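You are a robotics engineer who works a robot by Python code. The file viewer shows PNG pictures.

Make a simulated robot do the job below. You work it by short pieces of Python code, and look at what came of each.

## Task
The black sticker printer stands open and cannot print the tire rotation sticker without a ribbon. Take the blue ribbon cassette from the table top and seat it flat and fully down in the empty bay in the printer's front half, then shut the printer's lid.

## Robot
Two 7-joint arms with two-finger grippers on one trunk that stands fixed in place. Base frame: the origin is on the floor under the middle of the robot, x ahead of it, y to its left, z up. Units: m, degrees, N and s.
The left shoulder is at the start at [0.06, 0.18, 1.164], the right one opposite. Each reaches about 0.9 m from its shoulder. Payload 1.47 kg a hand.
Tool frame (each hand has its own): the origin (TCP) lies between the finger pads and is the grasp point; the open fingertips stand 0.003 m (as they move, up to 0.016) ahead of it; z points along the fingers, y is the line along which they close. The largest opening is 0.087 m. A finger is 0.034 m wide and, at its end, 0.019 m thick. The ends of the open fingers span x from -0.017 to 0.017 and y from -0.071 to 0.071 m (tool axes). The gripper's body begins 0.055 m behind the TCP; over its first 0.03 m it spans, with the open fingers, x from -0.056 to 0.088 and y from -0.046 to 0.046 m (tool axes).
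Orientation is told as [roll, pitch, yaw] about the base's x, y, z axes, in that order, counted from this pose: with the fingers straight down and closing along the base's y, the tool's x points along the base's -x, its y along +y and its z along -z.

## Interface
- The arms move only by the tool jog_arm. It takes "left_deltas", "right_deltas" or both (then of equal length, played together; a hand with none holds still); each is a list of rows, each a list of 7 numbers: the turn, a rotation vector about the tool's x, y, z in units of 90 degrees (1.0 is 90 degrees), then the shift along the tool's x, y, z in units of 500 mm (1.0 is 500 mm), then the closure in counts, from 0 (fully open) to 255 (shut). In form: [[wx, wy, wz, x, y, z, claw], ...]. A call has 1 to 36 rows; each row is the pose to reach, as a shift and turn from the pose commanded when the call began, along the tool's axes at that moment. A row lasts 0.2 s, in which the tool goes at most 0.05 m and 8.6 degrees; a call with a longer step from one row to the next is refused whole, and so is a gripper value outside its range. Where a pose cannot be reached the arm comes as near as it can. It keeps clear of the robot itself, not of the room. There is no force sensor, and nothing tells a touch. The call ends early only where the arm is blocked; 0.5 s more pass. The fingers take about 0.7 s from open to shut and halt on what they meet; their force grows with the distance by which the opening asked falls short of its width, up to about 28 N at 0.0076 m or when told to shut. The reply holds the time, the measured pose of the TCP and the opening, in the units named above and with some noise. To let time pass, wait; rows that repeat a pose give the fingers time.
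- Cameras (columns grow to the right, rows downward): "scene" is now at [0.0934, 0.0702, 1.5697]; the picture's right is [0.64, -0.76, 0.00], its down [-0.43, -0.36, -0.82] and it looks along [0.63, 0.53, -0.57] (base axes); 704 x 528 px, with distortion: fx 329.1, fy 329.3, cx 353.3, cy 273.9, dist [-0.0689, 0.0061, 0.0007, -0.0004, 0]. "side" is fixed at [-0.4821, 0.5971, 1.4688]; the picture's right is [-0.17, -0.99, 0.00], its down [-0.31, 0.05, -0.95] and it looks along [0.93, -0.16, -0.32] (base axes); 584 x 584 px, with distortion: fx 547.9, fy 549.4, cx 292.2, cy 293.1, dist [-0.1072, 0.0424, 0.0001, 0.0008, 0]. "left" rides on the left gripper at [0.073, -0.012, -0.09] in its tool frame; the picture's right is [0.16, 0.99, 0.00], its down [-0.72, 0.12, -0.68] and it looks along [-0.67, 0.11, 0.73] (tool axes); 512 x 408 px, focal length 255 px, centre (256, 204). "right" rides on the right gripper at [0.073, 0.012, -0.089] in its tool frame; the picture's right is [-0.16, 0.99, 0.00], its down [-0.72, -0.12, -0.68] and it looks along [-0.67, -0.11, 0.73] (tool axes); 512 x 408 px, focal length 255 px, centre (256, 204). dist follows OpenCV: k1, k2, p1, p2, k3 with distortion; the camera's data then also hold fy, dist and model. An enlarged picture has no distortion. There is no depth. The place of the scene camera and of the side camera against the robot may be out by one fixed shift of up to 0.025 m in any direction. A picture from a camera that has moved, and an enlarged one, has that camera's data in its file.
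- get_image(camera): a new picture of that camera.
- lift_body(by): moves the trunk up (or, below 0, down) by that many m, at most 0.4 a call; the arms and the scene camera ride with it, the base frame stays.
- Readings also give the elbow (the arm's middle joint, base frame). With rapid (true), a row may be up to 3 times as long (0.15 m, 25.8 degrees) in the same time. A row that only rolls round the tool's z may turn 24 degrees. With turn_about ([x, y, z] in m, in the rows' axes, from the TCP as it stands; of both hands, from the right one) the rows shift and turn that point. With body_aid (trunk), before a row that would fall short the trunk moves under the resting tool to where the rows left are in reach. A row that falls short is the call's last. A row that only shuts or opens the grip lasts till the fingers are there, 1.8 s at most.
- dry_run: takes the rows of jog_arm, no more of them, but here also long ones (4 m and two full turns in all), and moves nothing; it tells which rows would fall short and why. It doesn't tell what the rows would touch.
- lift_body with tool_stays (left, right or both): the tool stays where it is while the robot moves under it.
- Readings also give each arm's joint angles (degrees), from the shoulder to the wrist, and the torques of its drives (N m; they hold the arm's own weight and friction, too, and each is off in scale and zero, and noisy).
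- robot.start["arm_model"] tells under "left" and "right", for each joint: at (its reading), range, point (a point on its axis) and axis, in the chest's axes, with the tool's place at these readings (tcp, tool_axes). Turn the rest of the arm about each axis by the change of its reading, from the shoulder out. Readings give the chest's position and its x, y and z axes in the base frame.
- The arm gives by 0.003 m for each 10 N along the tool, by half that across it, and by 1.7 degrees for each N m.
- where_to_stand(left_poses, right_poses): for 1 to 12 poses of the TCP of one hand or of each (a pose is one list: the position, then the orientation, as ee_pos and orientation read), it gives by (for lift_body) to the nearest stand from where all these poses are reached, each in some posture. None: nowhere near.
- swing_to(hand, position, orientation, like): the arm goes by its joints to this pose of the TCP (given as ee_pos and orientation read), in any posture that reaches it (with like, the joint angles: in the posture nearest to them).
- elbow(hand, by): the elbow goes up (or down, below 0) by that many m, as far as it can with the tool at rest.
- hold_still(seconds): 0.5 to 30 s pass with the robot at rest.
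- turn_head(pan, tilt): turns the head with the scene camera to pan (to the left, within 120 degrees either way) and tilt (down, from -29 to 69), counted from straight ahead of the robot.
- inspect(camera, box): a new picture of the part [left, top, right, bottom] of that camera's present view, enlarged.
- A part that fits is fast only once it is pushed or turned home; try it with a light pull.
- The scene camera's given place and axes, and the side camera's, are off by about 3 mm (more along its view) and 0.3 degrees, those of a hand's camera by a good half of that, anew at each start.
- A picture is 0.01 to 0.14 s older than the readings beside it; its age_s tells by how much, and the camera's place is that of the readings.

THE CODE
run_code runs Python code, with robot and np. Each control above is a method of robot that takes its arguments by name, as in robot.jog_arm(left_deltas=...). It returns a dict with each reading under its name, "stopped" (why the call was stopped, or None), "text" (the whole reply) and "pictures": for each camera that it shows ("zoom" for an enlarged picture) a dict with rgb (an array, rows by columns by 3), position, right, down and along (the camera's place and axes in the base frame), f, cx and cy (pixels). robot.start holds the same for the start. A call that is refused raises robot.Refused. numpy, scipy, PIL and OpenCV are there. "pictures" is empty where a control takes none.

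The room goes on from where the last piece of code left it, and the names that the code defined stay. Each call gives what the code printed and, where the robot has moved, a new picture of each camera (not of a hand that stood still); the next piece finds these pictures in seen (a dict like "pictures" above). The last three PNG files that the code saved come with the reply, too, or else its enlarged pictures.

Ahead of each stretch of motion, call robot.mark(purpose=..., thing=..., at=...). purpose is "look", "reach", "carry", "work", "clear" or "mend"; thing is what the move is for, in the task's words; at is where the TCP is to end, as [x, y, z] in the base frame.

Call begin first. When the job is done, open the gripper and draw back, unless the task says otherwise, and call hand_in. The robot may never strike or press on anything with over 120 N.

Request:
begin()

```text
The code runs in /workdir/runs/start0.
clock: 0.0
left_ee_pos: [0.3142, 0.3433, 1.5013]
left_orientation: [0.1, 0.0, 0.0]
left_gripper_width: 0.087
left_joint angles: [52.7, -14.8, 39.2, 72.4, -11.1, 113.8, -19.0]
left_joint torques: [-0.71, -7.54, 0.92, -6.94, 0.05, -0.12, -0.1]
left_elbow: [0.0387, 0.2417, 1.524]
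right_ee_pos: [0.3888, 0.0586, 1.4168]
right_orientation: [0.0, 0.1, 0.0]
right_gripper_width: 0.0867
right_joint angles: [-50.4, 20.3, -2.3, 74.7, -12.6, 100.0, 47.6]
right_joint torques: [-3.81, -11.41, 1.8, -8.08, 0.13, 0.02, -0.13]
right_elbow: [0.1621, -0.176, 1.517]
trunk travel left (down, up): [-0.163, 0.067]
chest position: [0.03, -0.0006, 1.1643]
chest axes: [[1.0, -0.0002, 0.0], [0.0002, 1.0, 0.0], [0.0, 0.0, 1.0]]
head pan, tilt: [40.1, 34.4]
at 0 s; pictures: scene, right, left, side
```

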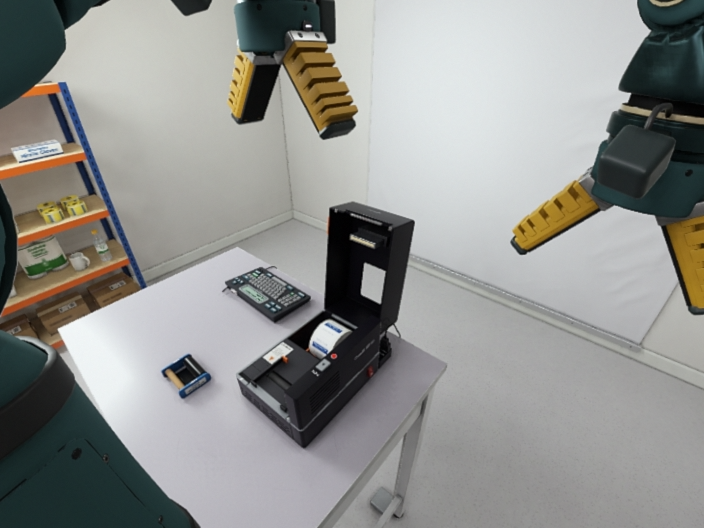

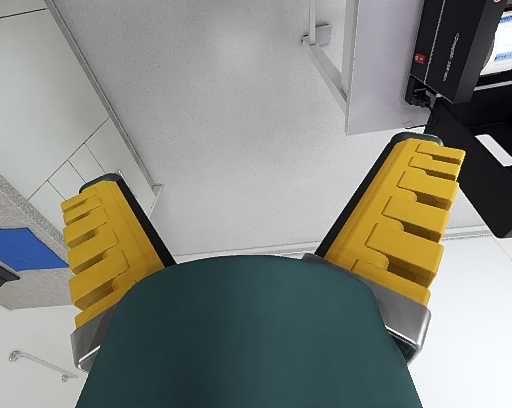

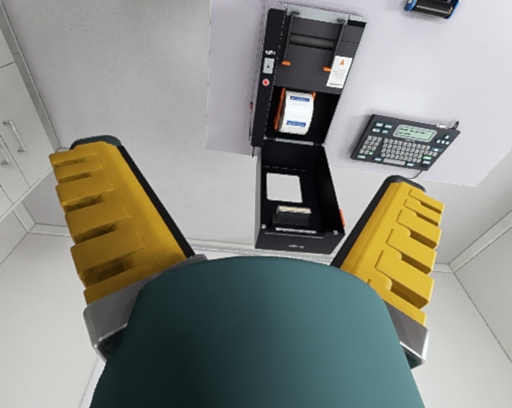

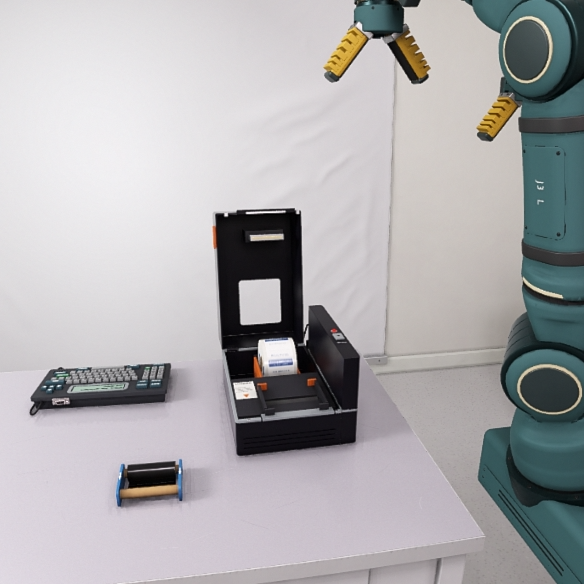

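```python
import json
print(robot.start.keys())
print(robot.start['arm_model'])
for k,p in robot.start['pictures'].items():
    print(k,{a:b for a,b in p.items() if a!='rgb'})
r1=robot.inspect(camera='side',box=[200,290,380,470])
r2=robot.inspect(camera='side',box=[100,430,200,530])
r3=robot.inspect(camera='scene',box=[225,290,405,460])
print(r1['text'])
print({a:b for a,b in r1['pictures']['zoom'].items() if a!='rgb'}, r1['pictures']['zoom']['rgb'].shape)
```

```text
dict_keys(['stopped', 'text', 'clock', 'left_ee_pos', 'left_orientation', 'left_gripper_width', 'left_joint angles', 'left_joint torques', 'left_elbow', 'right_ee_pos', 'right_orientation', 'right_gripper_width', 'right_joint angles', 'right_joint torques', 'right_elbow', 'trunk travel left (down, up)', 'chest position', 'chest axes', 'head pan, tilt', 'pictures', 'arm_model'])
{'left': {'at': [52.74, -14.8, 39.21, 72.36, -11.08, 113.82, -19.04], 'range': [[-129.0, 129.0], [-84.0, 118.0], [-147.0, 147.0], [2.0, 147.0], [-164.0, 164.0], [-115.0, 115.0], [-172.0, 172.0]], 'point': [[0.03, 0.1229, -0.1556], [0.03, 0.1797, 0.0], [0.0131, 0.195, 0.1068], [0.0096, 0.2409, 0.3602], [0.0862, 0.275, 0.4373], [0.2838, 0.3431, 0.5296], [0.2838, 0.3431, 0.4596]], 'axis': [[0.0, 0.3429, 0.9394], [-0.7959, 0.5687, -0.2076], [0.1547, -0.1405, -0.9779], [-0.2466, 0.953, -0.1759], [-0.8648, -0.2983, -0.4039], [-0.3261, 0.9454, -0.0001], [0.0, 0.0001, 1.0]], 'slides': [False, False, False, False, False, False, False], 'tcp': [0.2838, 0.3431, 0.3372], 'tool_axes': [[-1.0, 0.0002, 0.0], [0.0002, 1.0, -0.0001], [0.0, -0.0001, -1.0]]}, 'right': {'at': [-50.41, 20.3, -2.28, 74.67, -12.62, 99.99, 47.62], 'range': [[-129.0, 129.0], [-84.0, 118.0], [-147.0, 147.0], [2.0, 147.0], [-164.0, 164.0], [-115.0, 115.0], [-172.0, 172.0]], 'point':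 [[0.03, -0.1229, -0.1556], [0.03, -0.1797, 0.0], [0.0542, -0.1874, 0.1062], [0.1341, -0.1763, 0.3508], [0.2072, -0.1083, 0.4055], [0.3589, 0.0579, 0.4452], [0.3589, 0.0579, 0.3752]], 'axis': [[0.0, 0.3429, -0.9394], [-0.7707, 0.5986, 0.2185], [0.2211, -0.0704, 0.9727], [-0.7462, 0.6299, 0.2152], [0.664, 0.7273, 0.1734], [-0.7385, 0.6742, 0.0001], [-0.0001, 0.0, -1.0]], 'slides': [False, False, False, False, False, False, False], 'tcp': [0.3589, 0.0579, 0.2528], 'tool_axes': [[-1.0, 0.0002, 0.0001], [0.0002, 1.0, 0.0], [-0.0001, 0.0, -1.0]]}}
scene {'position': array([0.0934, 0.0702, 1.5697]), 'right': array([ 0.6441, -0.7649,  0.    ]), 'down': array([-0.4324, -0.3641, -0.8249]), 'along': array([ 0.631 ,  0.5313, -0.5652]), 'f': 329.1, 'cx': 353.3, 'cy': 273.9, 'fy': 329.3, 'dist': array([-0.0689,  0.0061,  0.0007, -0.0004,  0.    ]), 'model': 'radial', 'age_s': 0.043}
right {'position': array([0.3147, 0.0698, 1.5065]), 'right': array([ 1.578e-01,  9.875e-01, -4.000e-04]), 'down': array([ 0.7232, -0.1153,  0.6809]), 'along': array([ 0.6724, -0.1077, -0.7324]), 'f': 254.9, 'cx': 256.0, 'cy': 204.0, 'age_s': 0.03}
left {'position': array([0.2422, 0.3308, 1.5902]), 'right': array([-1.577e-01,  9.875e-01,  9.000e-04]), 'down': array([0.7236, 0.115 , 0.6807]), 'along': array([ 0.672 ,  0.1079, -0.7326]), 'f': 254.9, 'cx': 256.0, 'cy': 204.0, 'age_s': 0.023}
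side {'position': array([-0.4821,  0.5971,  1.4688]), 'right': array([-0.1671, -0.9859,  0.    ]), 'down': array([-0.3143,  0.0533, -0.9478]), 'along': array([ 0.9345, -0.1584, -0.3188]), 'f': 547.9, 'cx': 292.2, 'cy': 293.1, 'fy': 549.4, 'dist': array([-1.072e-01,  4.240e-02,  1.000e-04,  8.000e-04,  0.000e+00]), 'model': 'radial', 'age_s': 0.058}
3.20 times; it has an f, cx and cy of its own
{'position': array([-0.4821,  0.5971,  1.4688]), 'right': array([-0.1671, -0.9859,  0.    ]), 'down': array([-0.3143,  0.0533, -0.9478]), 'along': array([ 0.9345, -0.1584, -0.3188]), 'f': 1753.8, 'cx': 299.4, 'cy': 10.4, 'age_s': 0.058} (584, 584, 3)
at 0 s; pictures: 002_zoom.png, 003_zoom.png, 004_zoom.png
```

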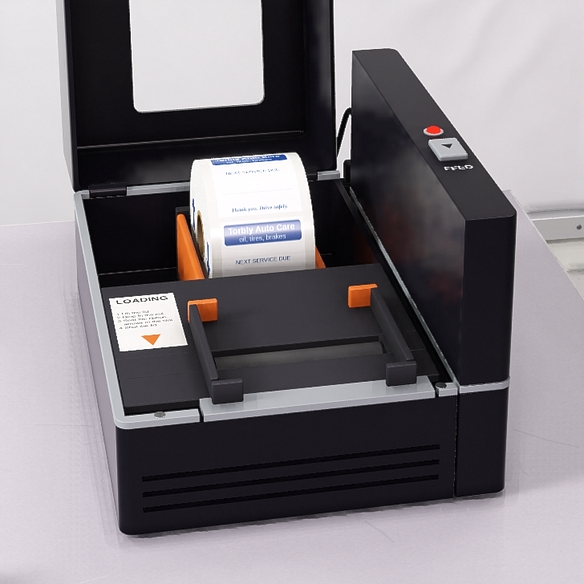

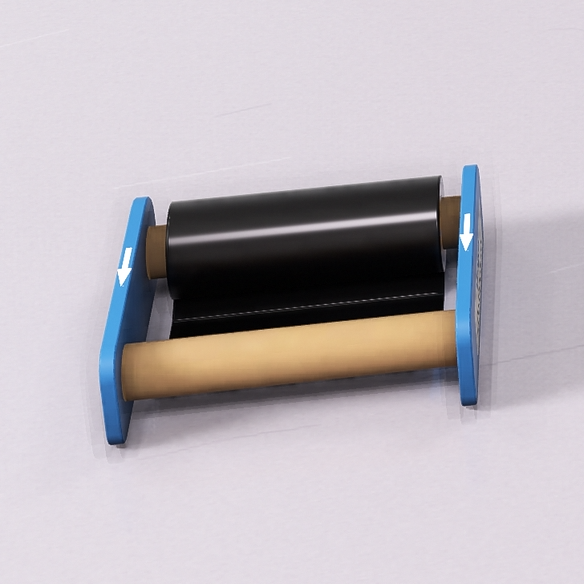

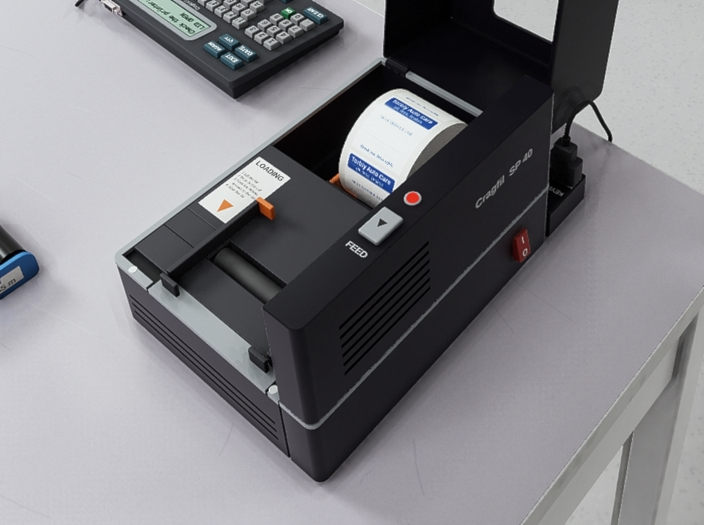

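```python
Z={}
Z['s_bay']=robot.inspect(camera='side',box=[226,350,340,464])['pictures']['zoom']
Z['l_bay']=robot.inspect(camera='left',box=[250,0,380,104])['pictures']['zoom']
Z['c_cas']=robot.inspect(camera='scene',box=[128,330,246,418])['pictures']['zoom']
Z['s_cas']=r2['pictures']['zoom']; Z['s_pr']=r1['pictures']['zoom']; Z['c_pr']=r3['pictures']['zoom']
```

```text
at 0 s; pictures: 005_zoom.png, 006_zoom.png, 007_zoom.png
```

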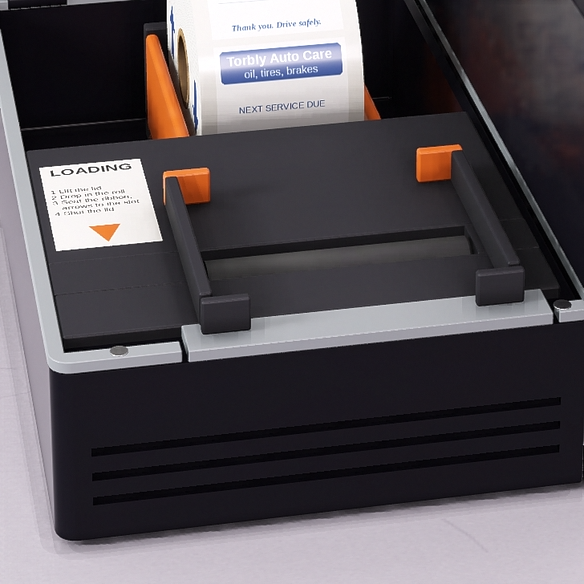

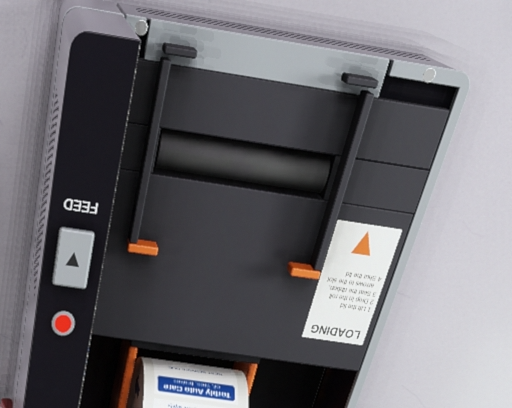

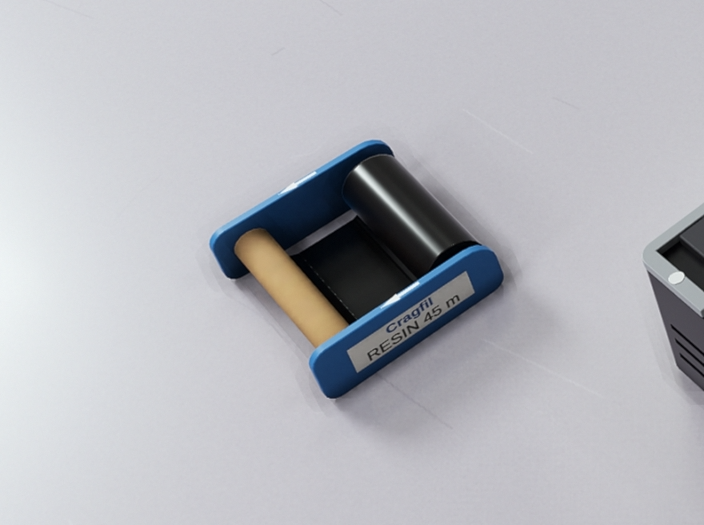

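```python
Z['c_bay']=robot.inspect(camera='scene',box=[228,335,346,423])['pictures']['zoom']
Z['s_lid']=robot.inspect(camera='side',box=[185,195,345,355])['pictures']['zoom']
Z['c_lid']=robot.inspect(camera='scene',box=[270,190,470,340])['pictures']['zoom']
```

```text
at 0 s; pictures: 008_zoom.png, 009_zoom.png, 010_zoom.png
```

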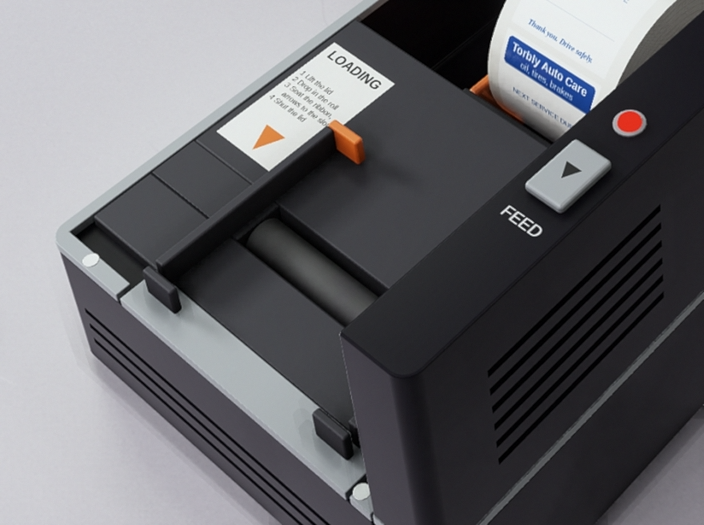

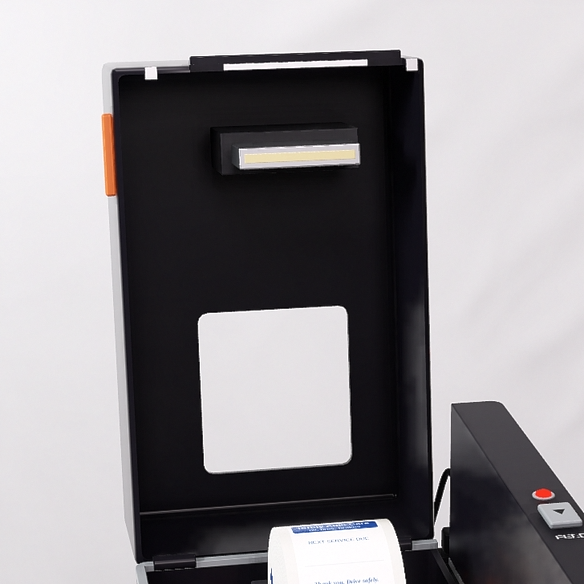

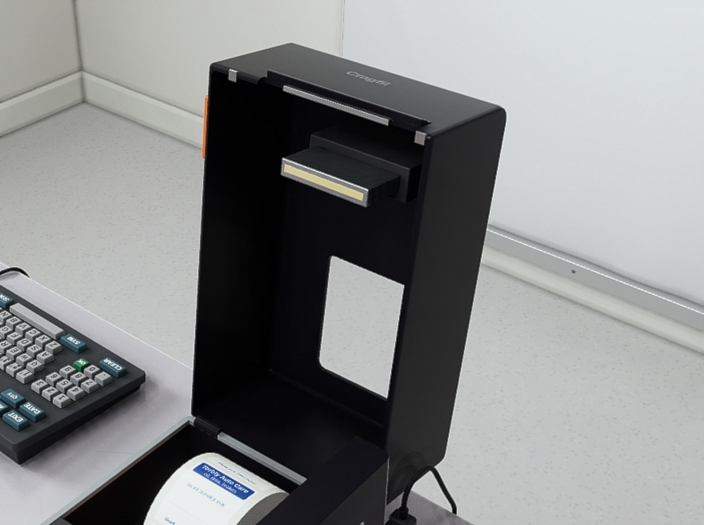

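```python
import cv2
from PIL import Image, ImageDraw
def ray(p,u,v):
    if 'dist' in p and p.get('dist') is not None:
        K=np.array([[p['f'],0,p['cx']],[0,p.get('fy',p['f']),p['cy']],[0,0,1]])
        x,y=cv2.undistortPoints(np.array([[[u,v]]],float),K,np.array(p['dist']))[0,0]
    else:
        x=(u-p['cx'])/p['f']; y=(v-p['cy'])/p.get('fy',p['f'])
    d=np.array(p['along'])+x*np.array(p['right'])+y*np.array(p['down'])
    return np.array(p['position'],float), d/np.linalg.norm(d)
def proj(p,X):
    d=np.array(X)-p['position']
    z=d@p['along']; x=d@p['right']/z; y=d@p['down']/z
    if 'dist' in p and p.get('dist') is not None:
        k1,k2,p1,p2,k3=p['dist']; r2=x*x+y*y
        s=1+k1*r2+k2*r2*r2+k3*r2**3
        x,y=x*s+2*p1*x*y+p2*(r2+2*x*x), y*s+p1*(r2+2*y*y)+2*p2*x*y
    return np.array([p['cx']+p['f']*x,p['cy']+p.get('fy',p['f'])*y])
def tri(*obs):
    A=np.zeros((3,3));b=np.zeros(3);R=[]
    for p,u,v in obs:
        o,d=ray(p,u,v);M=np.eye(3)-np.outer(d,d);A+=M;b+=M@o;R.append((o,M))
    X=np.linalg.solve(A,b)
    return X,[round(float(np.linalg.norm(M@(X-o))),4) for o,M in R]
def onz(p,u,v,z):
    o,d=ray(p,u,v);return o+d*(z-o[2])/d[2]
def crop(p,box,s,name,step=20,pts=None,gain=1.0):
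    a=p['rgb']
    if gain!=1.0: a=(255*(a/255.)**(1/gain)).astype(np.uint8)
    im=Image.fromarray(a).crop(box).resize((int((box[2]-box[0])*s),int((box[3]-box[1])*s)),Image.BICUBIC)
    d=ImageDraw.Draw(im)
    for x in range(int(np.ceil(box[0]/step))*step,box[2],step):
        X=(x+.5-box[0])*s; d.line([(X,0),(X,8)],fill=(0,255,0)); d.text((X+2,8),str(x),fill=(0,255,0))
    for y in range(int(np.ceil(box[1]/step))*step,box[3],step):
        Y=(y+.5-box[1])*s; d.line([(0,Y),(8,Y)],fill=(0,255,0)); d.text((10,Y-4),str(y),fill=(0,255,0))
    if pts is not None:
        for q in pts:
            X=(q[0]+.5-box[0])*s;Y=(q[1]+.5-box[1])*s
            d.ellipse([X-2,Y-2,X+2,Y+2],outline=(255,0,255))
    im.save(name)
Z['l_bay2']=robot.inspect(camera='left',box=[274,4,360,73])['pictures']['zoom']
Z['l_cas']=robot.inspect(camera='left',box=[390,0,476,68])['pictures']['zoom']
Z['l_lid']=robot.inspect(camera='left',box=[230,130,390,258])['pictures']['zoom']
```

```text
at 0 s; pictures: 011_zoom.png, 012_zoom.png, 013_zoom.png
```

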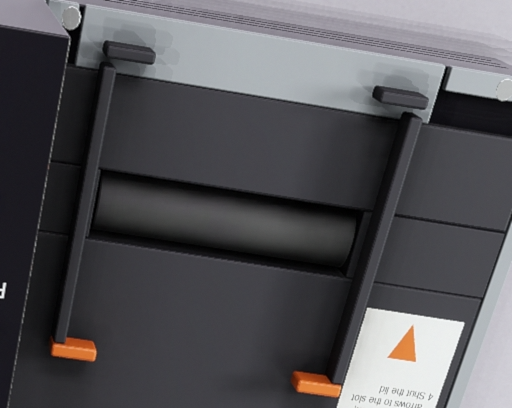

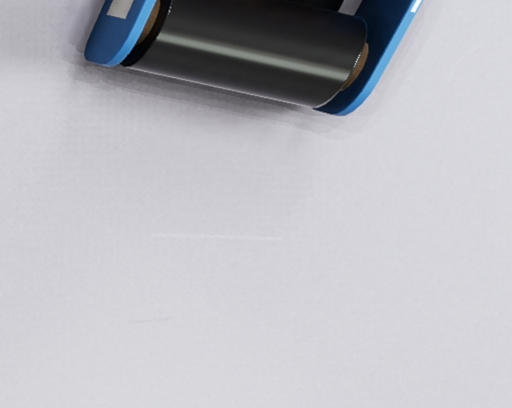

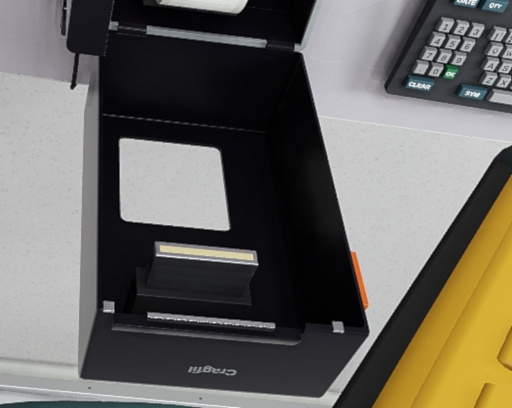

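```python
Z['r_pr']=robot.inspect(camera='right',box=[384,0,512,102])['pictures']['zoom']
Z['s_hand']=robot.inspect(camera='side',box=[310,0,450,140])['pictures']['zoom']
F={
'tri':[('s_bay',108.5,241),('c_bay',253.5,150),('l_bay2',412,324)],
'magL':[('s_bay',119,351),('c_bay',91,260),('l_bay2',505,89)],
'magR':[('s_bay',563,304),('c_bay',361,491),('l_bay2',71,16)],
'led':[('s_pr',433,130),('c_bay',629,121),('l_bay',63,322)],
'lidL':[('s_lid',151,73),('c_lid',233,75),('l_lid',338,327)],
'lidR':[('s_lid',412,64),('c_lid',420,138),('l_lid',108,306)],
}
for k,o in F.items():
    print(k,'s+c',*tri(*[(Z[n],u,v) for n,u,v in o[:2]]),' s+l',*tri(*[(Z[n],u,v) for n,u,v in (o[0],o[2])]),' c+l',*tri(*[(Z[n],u,v) for n,u,v in o[1:]]))
```

```text
tri s+c [0.35031119 0.53369234 0.99834398] [0.0025, 0.0025]  s+l [0.35135913 0.53359178 0.99916093] [0.0018, 0.0018]  c+l [0.35106548 0.53391545 0.99403815] [0.0008, 0.0008]
magL s+c [0.27969624 0.53680846 0.99907304] [0.0022, 0.0022]  s+l [0.28276064 0.53675349 0.99855798] [0.0014, 0.0014]  c+l [0.28134551 0.537898   0.99351   ] [0.0016, 0.0016]
magR s+c [0.28361389 0.3919955  0.99944915] [0.0022, 0.0022]  s+l [0.28597937 0.393383   0.99996785] [0.0002, 0.0002]  c+l [0.28614732 0.39513316 0.98931875] [0.0008, 0.0008]
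led s+c [0.3940778 0.3719083 1.0939096] [0.0021, 0.0021]  s+l [0.39154955 0.37361349 1.09659951] [0.0004, 0.0004]  c+l [0.39464798 0.37341888 1.08871509] [0.001, 0.001]
lidL s+c [0.59802932 0.54613714 1.2699167 ] [0.0016, 0.0016]  s+l [0.58819771 0.54441713 1.2706629 ] [0.0037, 0.0037]  c+l [0.58655051 0.53834555 1.27256337] [0.0029, 0.0029]
lidR s+c [0.6018893  0.40106262 1.26981345] [0.0016, 0.0016]  s+l [0.58762586 0.40231135 1.27276303] [0.0023, 0.0023]  c+l [0.59593164 0.39996695 1.26804089] [0.0037, 0.0037]
at 0 s; pictures: 014_zoom.png, 015_zoom.png
```

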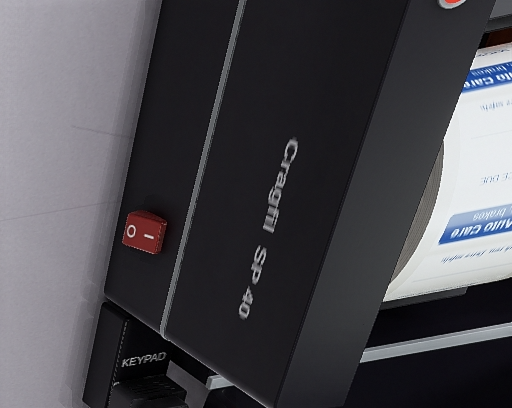

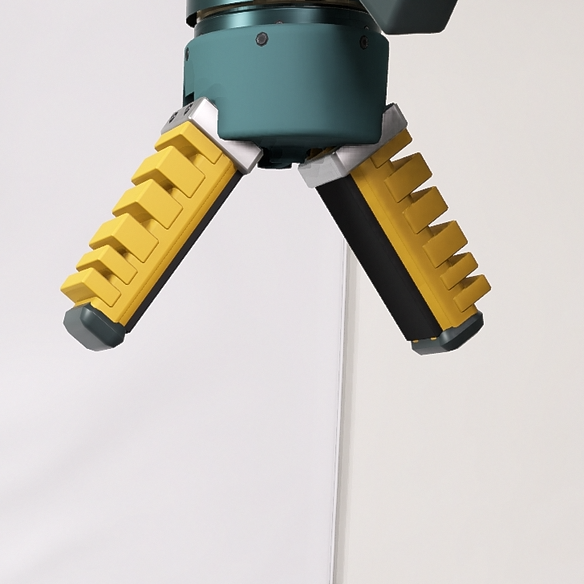

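```python
np.set_printoptions(precision=4,suppress=True)
crop(Z['s_cas'],(80,140,500,470),2.4,'a.png',gain=1.2)
crop(Z['c_cas'],(190,120,520,410),3,'b.png',gain=1.2)
for k,o in {
'arrLtip':[('s_cas',123,287),('c_cas',279,193)],
'arrLtail':[('s_cas',128,248),('c_cas',316,174)],
'arrRtip':[('s_cas',466,251),('c_cas',380,304)],
'arrRtail':[('s_cas',468,214),('c_cas',418,283)],
}.items():
    print(k,*tri(*[(Z[n],u,v) for n,u,v in o]))
```

```text
arrLtip [0.2089 0.7359 0.9584] [0.0017, 0.0017]
arrLtail [0.2246 0.7361 0.9578] [0.0027, 0.0027]
arrRtip [0.2087 0.6483 0.9589] [0.0014, 0.0014]
arrRtail [0.2241 0.6477 0.9585] [0.0022, 0.0022]
at 0 s; pictures: a.png, b.png
```

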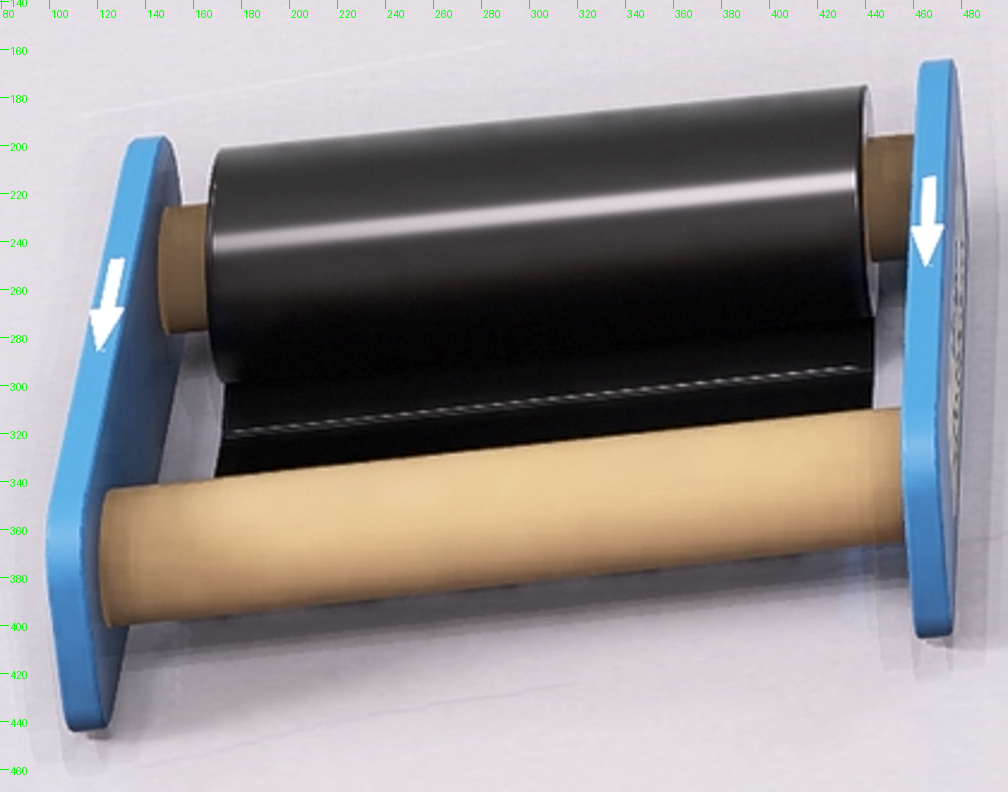

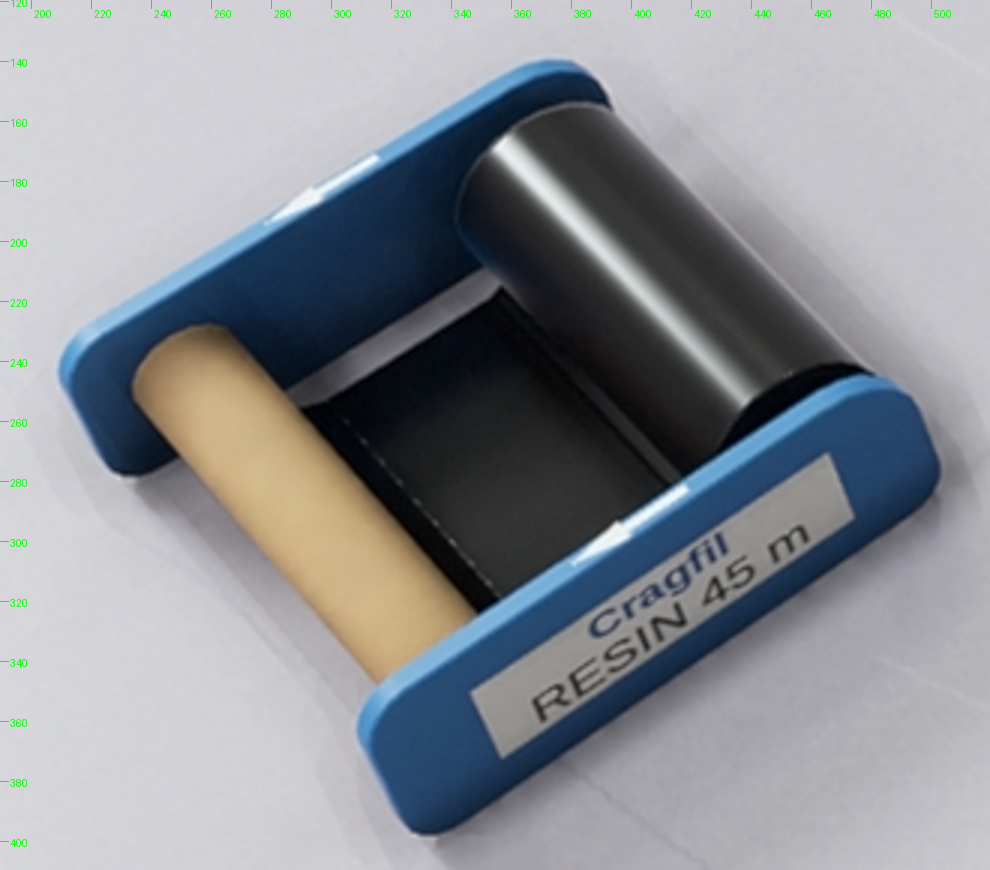

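```python
crop(Z['s_bay'],(140,120,560,380),2.5,'a.png',gain=1.7)
crop(Z['c_bay'],(110,100,430,510),2.5,'b.png',gain=1.7)
crop(Z['l_bay2'],(20,20,460,408),2.4,'c.png',gain=1.7)
```

```text
at 0 s; pictures: a.png, b.png, c.png
```

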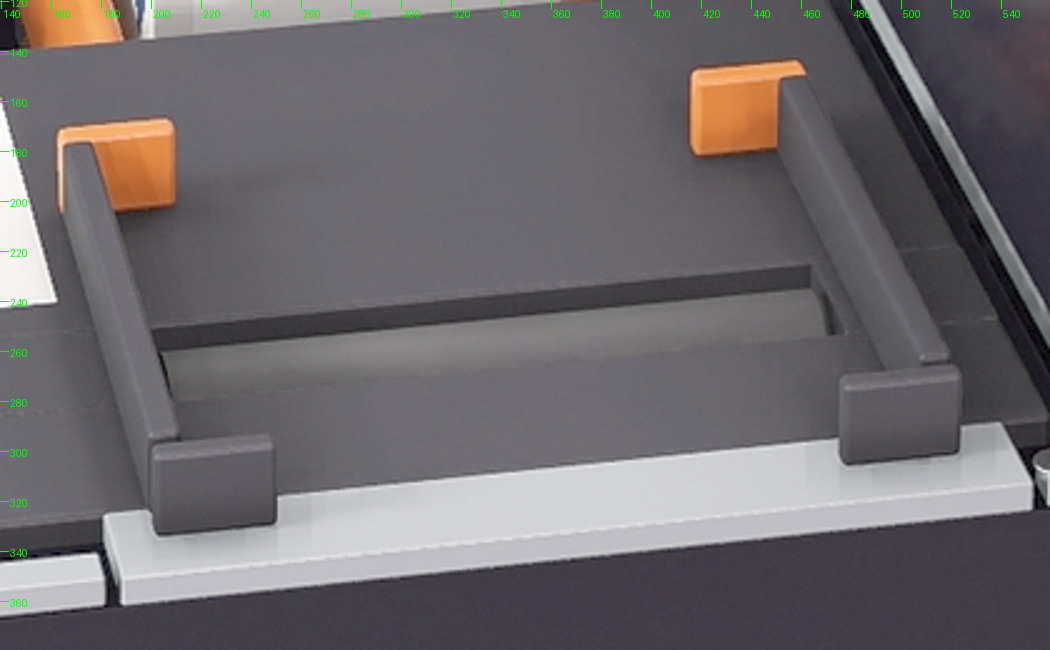

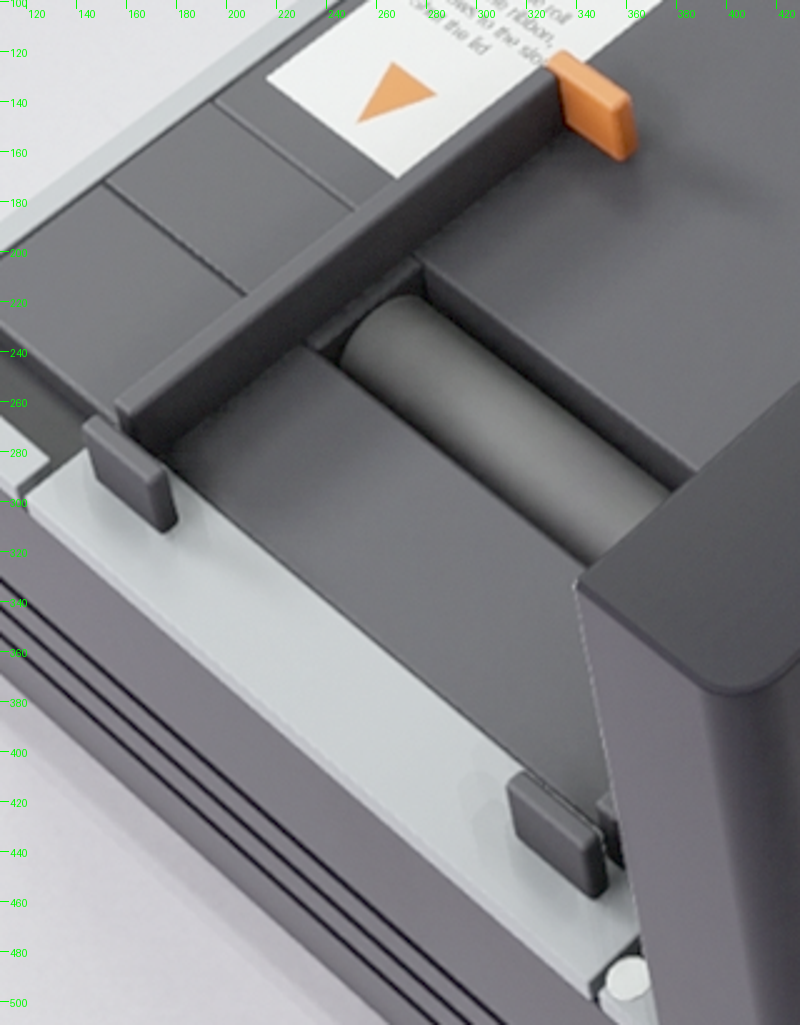

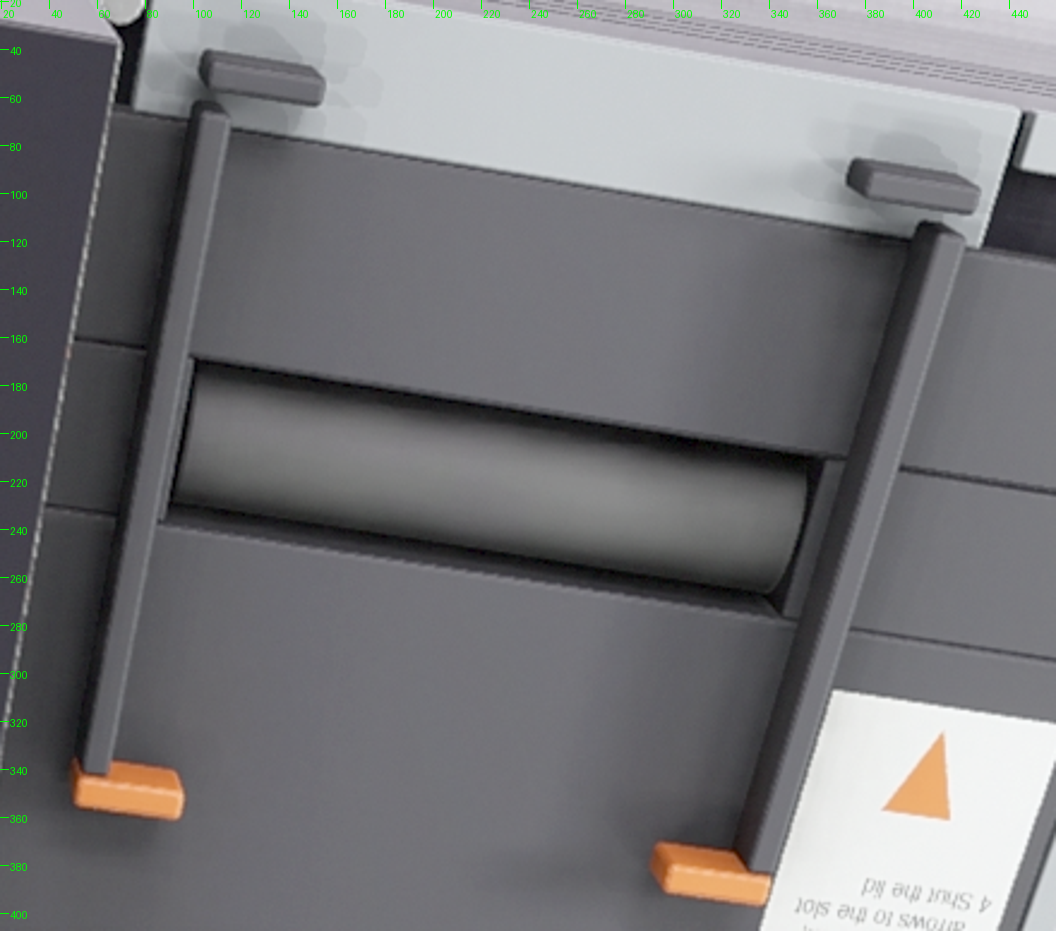

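```python
from scipy.optimize import least_squares
from scipy.spatial.transform import Rotation as Rot
F.update({
'oLi':[('s_bay',208,170),('c_bay',360,139),('l_bay2',298,386)],
'oLo':[('s_bay',163.5,173),('c_bay',331,122),('l_bay2',339,390)],
'oRi':[('s_bay',416,149),('l_bay2',95,355)],
'oRo':[('s_bay',459,146),('l_bay2',51.5,351)],
'fLi':[('s_bay',248,295),('c_bay',171,289),('l_bay2',381,97)],
'fLo':[('s_bay',201,298),('c_bay',145,269),('l_bay2',426,103)],
'fRi':[('s_bay',477,271),('c_bay',317,411),('l_bay2',153,58)],
'fRo':[('s_bay',522,267),('c_bay',349,436),('l_bay2',108,53)],
'labFL':[('s_bay',54,251),('c_bay',216,131),('l_bay2',464,321)],
'labFR':[('s_bay',162,241),('c_bay',268,171),('l_bay2',366,307)],
'labBL':[('s_bay',39,166),('c_bay',333,42),('l_bay',360,347)],
'labBR':[('s_bay',139,159),('c_bay',394,78),('l_bay',302,337)],
'arrLtip':[('s_cas',121,286),('c_cas',278,194)],
'arrLtail':[('s_cas',128,248),('c_cas',315,173)],
'arrRtip':[('s_cas',465.5,251),('c_cas',379,307)],
'arrRtail':[('s_cas',467,213),('c_cas',418,283)],
'railLf':[('s_bay',204.5,293),('c_bay',159,261),('l_bay2',413,118)],
'railLb':[('s_bay',170,177),('c_bay',330,129),('l_bay2',335,382)],
'railRf':[('s_bay',513,262),('l_bay2',108,68)],
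'railRb':[('s_bay',456,151),('l_bay2',59,341)],
'swO':[('c_pr',525,253),('r_pr',131,231)],
'swI':[('c_pr',523,240),('r_pr',149,236.5)],
})
def camkey(n): return n.split('_')[0]
def adj(p,prm):
    q=dict(p); R=Rot.from_rotvec(prm[3:6]).as_matrix()
    q['position']=p['position']+prm[:3]
    for a in('right','down','along'): q[a]=R@p[a]
    return q
def bundle(F):
    cams=sorted({camkey(n) for o in F.values() for n,_,_ in o})
    names=list(F)
    X0=np.array([tri(*[(Z[n],u,v) for n,u,v in F[k]])[0] for k in names])
    def unpack(x):
        sh=x[:3]; C={c:x[3+6*i:9+6*i].copy() for i,c in enumerate(cams)}
        return sh,C,x[3+6*len(cams):].reshape(-1,3)
    def res(x):
        sh,C,X=unpack(x); r=list(sh/0.012)
        D={}
        for c in cams:
            fixed=c[0] in 'sc'
            r+=list(C[c][:3]/(0.003 if fixed else 0.0017))+list(C[c][3:]/np.radians(0.25 if fixed else 0.17))
            D[c]=C[c]+np.r_[sh if fixed else np.zeros(3),0,0,0]
        cache={}
        for k,Xk in zip(names,X):
            for n,u,v in F[k]:
                if n not in cache: cache[n]=adj(Z[n],D[camkey(n)])
                r+=list((proj(cache[n],Xk)-[u,v])/1.2)
        return np.array(r)
    s=least_squares(res,np.r_[np.zeros(3+6*len(cams)),X0.ravel()],loss='soft_l1',x_scale=0.001)
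    sh,C,X=unpack(s.x)
    D={c:C[c]+np.r_[sh if c[0] in 'sc' else np.zeros(3),0,0,0] for c in cams}
    return sh,D,dict(zip(names,X))
sh,D,P=bundle(F)
print(sh,D)
A=lambda n: adj(Z[n],D[camkey(n)])
for k in P: print(k,P[k],[np.round(proj(A(n),P[k])-[u,v],1).tolist() for n,u,v in F[k]])
```

```text
[ 0.0025  0.0053 -0.0142] {'c': array([ 0.0032,  0.0067, -0.0143,  0.0005, -0.002 , -0.0006]), 'l': array([-0.    ,  0.0001,  0.0003,  0.0013,  0.0013,  0.0004]), 'r': array([-0.    , -0.0002, -0.0001, -0.0005,  0.0001, -0.0001]), 's': array([ 0.0019,  0.0043, -0.0147, -0.0018, -0.0004, -0.0019])}
tri [0.3525 0.5371 0.9861] [[0.0, 0.4], [-0.8, -0.8], [-0.9, 0.0]]
magL [0.2824 0.5404 0.9865] [[-0.6, -0.1], [-0.3, -0.1], [-1.0, -0.2]]
magR [0.2862 0.3959 0.9869] [[-1.2, -0.3], [0.4, 0.2], [-0.4, -0.5]]
led [0.3954 0.3755 1.082 ] [[-0.0, -0.3], [-0.2, 0.3], [0.0, 0.4]]
lidL [0.5983 0.5489 1.2576] [[-0.4, -0.1], [-0.1, -0.3], [-0.6, -0.4]]
lidR [0.6014 0.4041 1.2578] [[-0.0, -0.0], [0.2, -0.2], [0.1, -0.3]]
oLi [0.3759 0.5003 0.9979] [[-0.7, -0.6], [-0.9, 1.2], [-0.9, 0.4]]
oLo [0.3747 0.5156 0.9983] [[0.6, 0.6], [-0.6, -0.6], [-0.1, 0.4]]
oRi [0.3773 0.426  0.9986] [[0.5, 0.1], [0.5, 0.3]]
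oRo [0.3786 0.4104 0.9978] [[0.1, 0.0], [0.1, 0.0]]
fLi [0.2897 0.4983 0.9982] [[-0.5, -0.4], [1.5, 0.4], [0.4, -0.5]]
fLo [0.289  0.513  0.9986] [[0.7, 0.7], [0.3, -1.7], [0.3, -0.3]]
fRi [0.2917 0.4229 0.9982] [[0.5, 0.5], [-0.6, -0.8], [-0.4, 0.2]]
fRo [0.2928 0.408  0.9977] [[-0.5, 0.3], [-0.4, -0.7], [-1.9, -0.3]]
labFL [0.3488 0.5556 0.9861] [[0.7, 0.4], [-0.7, -0.1], [0.1, 0.7]]
labFR [0.3496 0.5195 0.9866] [[-0.6, -1.1], [7.7, 5.3], [1.3, -0.3]]
labBL [0.4092 0.5567 0.9867] [[0.2, 0.3], [1.4, -0.9], [1.1, -1.8]]
labBR [0.4103 0.5213 0.9864] [[-1.1, -1.2], [0.2, 4.1], [-0.1, -0.1]]
arrLtip [0.212  0.7395 0.9453] [[-0.2, -0.2], [0.1, 0.5]]
arrLtail [0.2279 0.7396 0.9451] [[0.3, 0.3], [-0.1, -0.8]]
arrRtip [0.2113 0.6514 0.9457] [[-0.4, -0.4], [0.2, 1.1]]
arrRtail [0.2274 0.6513 0.9456] [[0.2, 0.2], [-0.1, -0.5]]
railLf [0.2936 0.5114 0.998 ] [[0.5, -0.3], [0.3, 1.7], [2.4, 0.6]]
railLb [0.3725 0.5135 0.9977] [[0.8, 0.5], [-0.4, -0.5], [0.2, 0.4]]
railRf [0.2965 0.4098 0.9977] [[0.6, 0.1], [0.5, 0.2]]
railRb [0.3751 0.4123 0.9978] [[0.0, 0.0], [0.0, 0.0]]
swO [0.489  0.3532 0.9573] [[-0.1, -0.1], [-0.1, -0.0]]
swI [0.4884 0.3551 0.9709] [[-0.0, -0.0], [-0.0, -0.0]]
at 0 s; pictures: none, as the robot has not moved
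```

```python
def ony(p,u,v,y):
    o,d=ray(p,u,v);return o+d*(y-o[1])/d[1]
c=A('c_cas'); s=A('s_cas')
yo=0.6513-0.002
print('outer face of right plate')
for uv in [(315,355),(313,365),(318,378),(323,390),(330,397),(340,396),(400,356),(450,322),(497,289),(502,278),(499,267),(492,254),(482,249),(470,251),(400,298),(325,348)]:
    print(uv,ony(c,*uv,yo))
print('inner face of left plate: core outline')
yi=0.7395-0.002
for uv in [(234,248),(238,238),(247,230),(258,228),(265,230)]: print(uv,ony(c,*uv,yi))
print('roll outline')
for uv in [(342,190),(345,178),(355,165),(370,156),(383,154),(392,156),(346,204)]: print(uv,ony(c,*uv,yi-0.006))
```

```text
outer face of right plate
(315, 355) [0.1846 0.6493 0.946 ]
(313, 365) [0.1825 0.6493 0.942 ]
(318, 378) [0.1821 0.6493 0.9342]
(323, 390) [0.1818 0.6493 0.9268]
(330, 397) [0.1829 0.6493 0.9211]
(340, 396) [0.186  0.6493 0.9182]
(400, 356) [0.2107 0.6493 0.9175]
(450, 322) [0.2321 0.6493 0.9172]
(497, 289) [0.2532 0.6493 0.9174]
(502, 278) [0.2566 0.6493 0.9213]
(499, 267) [0.257  0.6493 0.9281]
(492, 254) [0.2563 0.6493 0.9371]
(482, 249) [0.2534 0.6493 0.943 ]
(470, 251) [0.2489 0.6493 0.946 ]
(400, 298) [0.219  0.6493 0.946 ]
(325, 348) [0.1886 0.6493 0.9462]
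inner face of left plate: core outline
(234, 248) [0.1891 0.7375 0.9341]
(238, 238) [0.192  0.7375 0.9378]
(247, 230) [0.1961 0.7375 0.939 ]
(258, 228) [0.1999 0.7375 0.9367]
(265, 230) [0.2019 0.7375 0.9335]
roll outline
(342, 190) [0.2328 0.7315 0.9354]
(345, 178) [0.2357 0.7315 0.9406]
(355, 165) [0.2411 0.7315 0.944 ]
(370, 156) [0.2478 0.7315 0.9439]
(383, 154) [0.2528 0.7315 0.9409]
(392, 156) [0.2557 0.7315 0.937 ]
(346, 204) [0.232  0.7315 0.9271]
at 0 s; pictures: none, as the robot has not moved
```

```python
Z['s_tab']=robot.inspect(camera='side',box=[200,195,300,295])['pictures']['zoom']
Z['c_tab']=robot.inspect(camera='scene',box=[310,190,428,278])['pictures']['zoom']
Z['l_tab']=robot.inspect(camera='left',box=[290,190,376,258])['pictures']['zoom']
Z['s_hin']=robot.inspect(camera='side',box=[215,290,315,390])['pictures']['zoom']
Z['c_hin']=robot.inspect(camera='scene',box=[305,275,423,363])['pictures']['zoom']
Z['c_hand']=robot.inspect(camera='scene',box=[200,0,400,150])['pictures']['zoom']
def g(a,gain=1.7): return (255*(a/255.)**(1/gain)).astype(np.uint8)
Image.fromarray(np.hstack([g(Z['s_tab']['rgb']),g(Z['s_hin']['rgb'])])).save('a.png')
Image.fromarray(np.hstack([g(Z['c_tab']['rgb']),g(Z['c_hin']['rgb'])])).save('b.png')
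Image.fromarray(np.hstack([np.pad(g(Z['l_tab']['rgb']),((0,Z['c_hand']['rgb'].shape[0]-Z['l_tab']['rgb'].shape[0]),(0,0),(0,0))),Z['c_hand']['rgb']])).save('c.png')
```

```text
at 0 s; pictures: a.png, b.png, c.png
```

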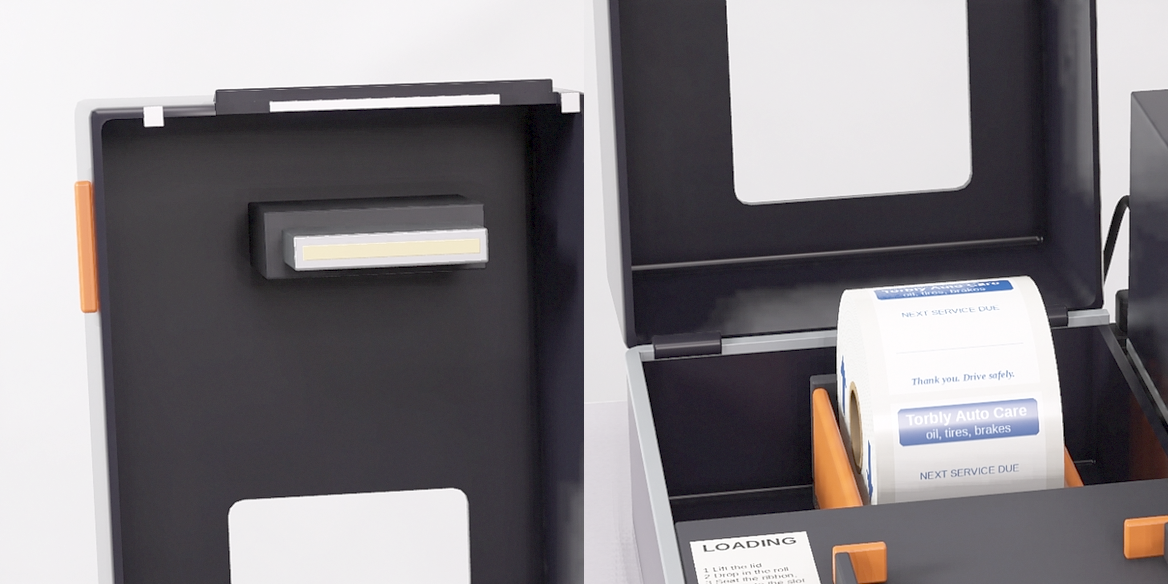

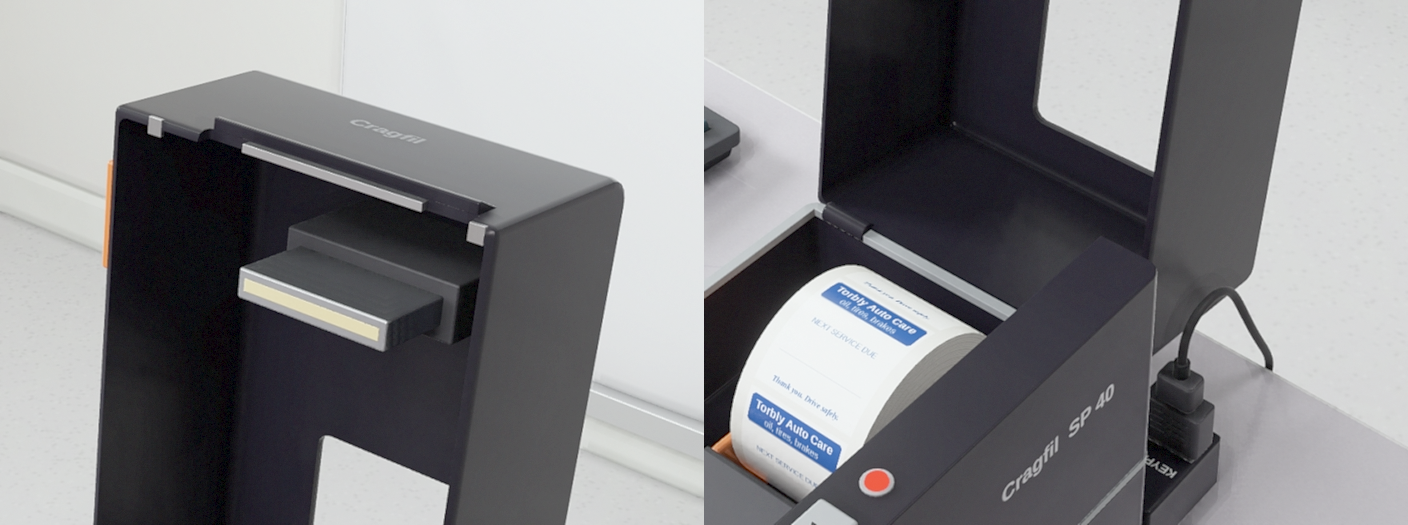

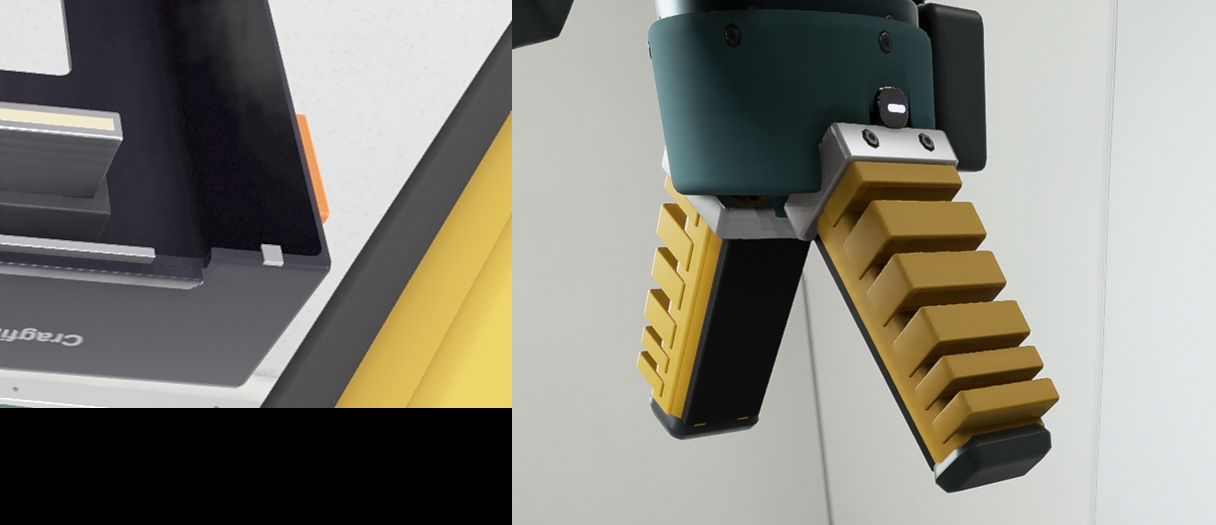

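```python
def T(*o): return tri(*[(A(n),u,v) for n,u,v in o])
for k,o in {
'rimFL':[('s_tab',92,111),('c_tab',116,110),('l_tab',330,265)],
'rimFR':[('s_lid',422,59),('c_tab',497,229),('l_lid',98,308)],
'topFL':[('s_tab',78,101),('c_tab',252,71),('l_tab',242,385)],
'topFR':[('c_tab',622,183),('l_lid',79,380)],
'hingeLo':[('s_hin',654-584,346),('c_hin',827-704,211),('l_lid',295,46)],
'hingeLi':[('s_hin',721-584,343),('c_hin',864-704,231),('l_lid',267,43)],
'tabTop':[('s_tab',76,183),('c_tab',109,163),('l_tab',321,221)],
'tabBot':[('s_tab',83,311),('c_tab',105,266),('l_tab',306,116)],
'podRearIn':[('s_pr',352,53),('c_hin',1101-704,236)],
'podFrontIn':[('s_pr',462,224),('c_bay',341,333),('l_bay2',69,37)],
}.items(): print(k,*T(*o))
# finger profile
tcp=np.array(robot.start['left_ee_pos'])
s=A('s_hand')
def onx(p,u,v,x):
    o,d=ray(p,u,v);return o+d*(x-o[0])/d[0]
for nm,uv in {'Ltip in':(124,338),'Ltip out':(65,318),'Ltip low':(88,349),'Lpad top':(241,173),'Lrib1':(61,290),'Lrib2':(76,265),'Lrib3':(90,243),'Lrib4':(114,210),'Lrib6':(157,143),'Rpad bot':(442,333),'Rpad top':(350,176),'Rtip in':(440,343),'Rtip low':(447,351),'Rtip out':(482,318),'Rrib1':(491,287),'Rrib2':(478,264),'Rrib3':(467,240)}.items():
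    print(nm,onx(s,*uv,tcp[0]-0.016)-tcp)
crop(Z['s_hand'],(40,90,520,370),2.2,'a.png',gain=1.3)
```

```text
rimFL [0.5982 0.5692 1.2593] [0.0006, 0.0009, 0.0003]
rimFR [0.6032 0.3979 1.2601] [0.0002, 0.0009, 0.0009]
topFL [0.6815 0.5717 1.2483] [0.0004, 0.0004, 0.0001]
topFR [0.6928 0.4006 1.2452] [0.0004, 0.0004]
hingeLo [0.5551 0.5594 0.987 ] [0.0004, 0.0014, 0.0015]
hingeLi [0.5556 0.5362 0.987 ] [0.0005, 0.0008, 0.0007]
tabTop [0.6015 0.5755 1.2345] [0.0003, 0.0019, 0.0019]
tabBot [0.5937 0.5757 1.1915] [0.0003, 0.0007, 0.0008]
podRearIn [0.536  0.3933 1.0785] [0.0006, 0.0006]
podFrontIn [0.2845 0.3874 1.0778] [0.0005, 0.0004, 0.0008]
Ltip in [-0.016   0.0587 -0.0047]
Ltip out [-0.016   0.0798  0.0015]
Ltip low [-0.016   0.0715 -0.0084]
Lpad top [-0.016   0.0191  0.0484]
Lrib1 [-0.016   0.0814  0.0104]
Lrib2 [-0.016   0.0763  0.0184]
Lrib3 [-0.016   0.0716  0.0254]
Lrib4 [-0.016   0.0635  0.0359]
Lrib6 [-0.016   0.0491  0.057 ]
Rpad bot [-0.016  -0.0576 -0.0018]
Rpad top [-0.016  -0.0201  0.0483]
Rtip in [-0.016  -0.0572 -0.0051]
Rtip low [-0.016  -0.06   -0.0077]
Rtip out [-0.016  -0.0723  0.0034]
Rrib1 [-0.016  -0.0747  0.0136]
Rrib2 [-0.016  -0.0692  0.021 ]
Rrib3 [-0.016  -0.0645  0.0287]
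at 0 s; pictures: a.png
```

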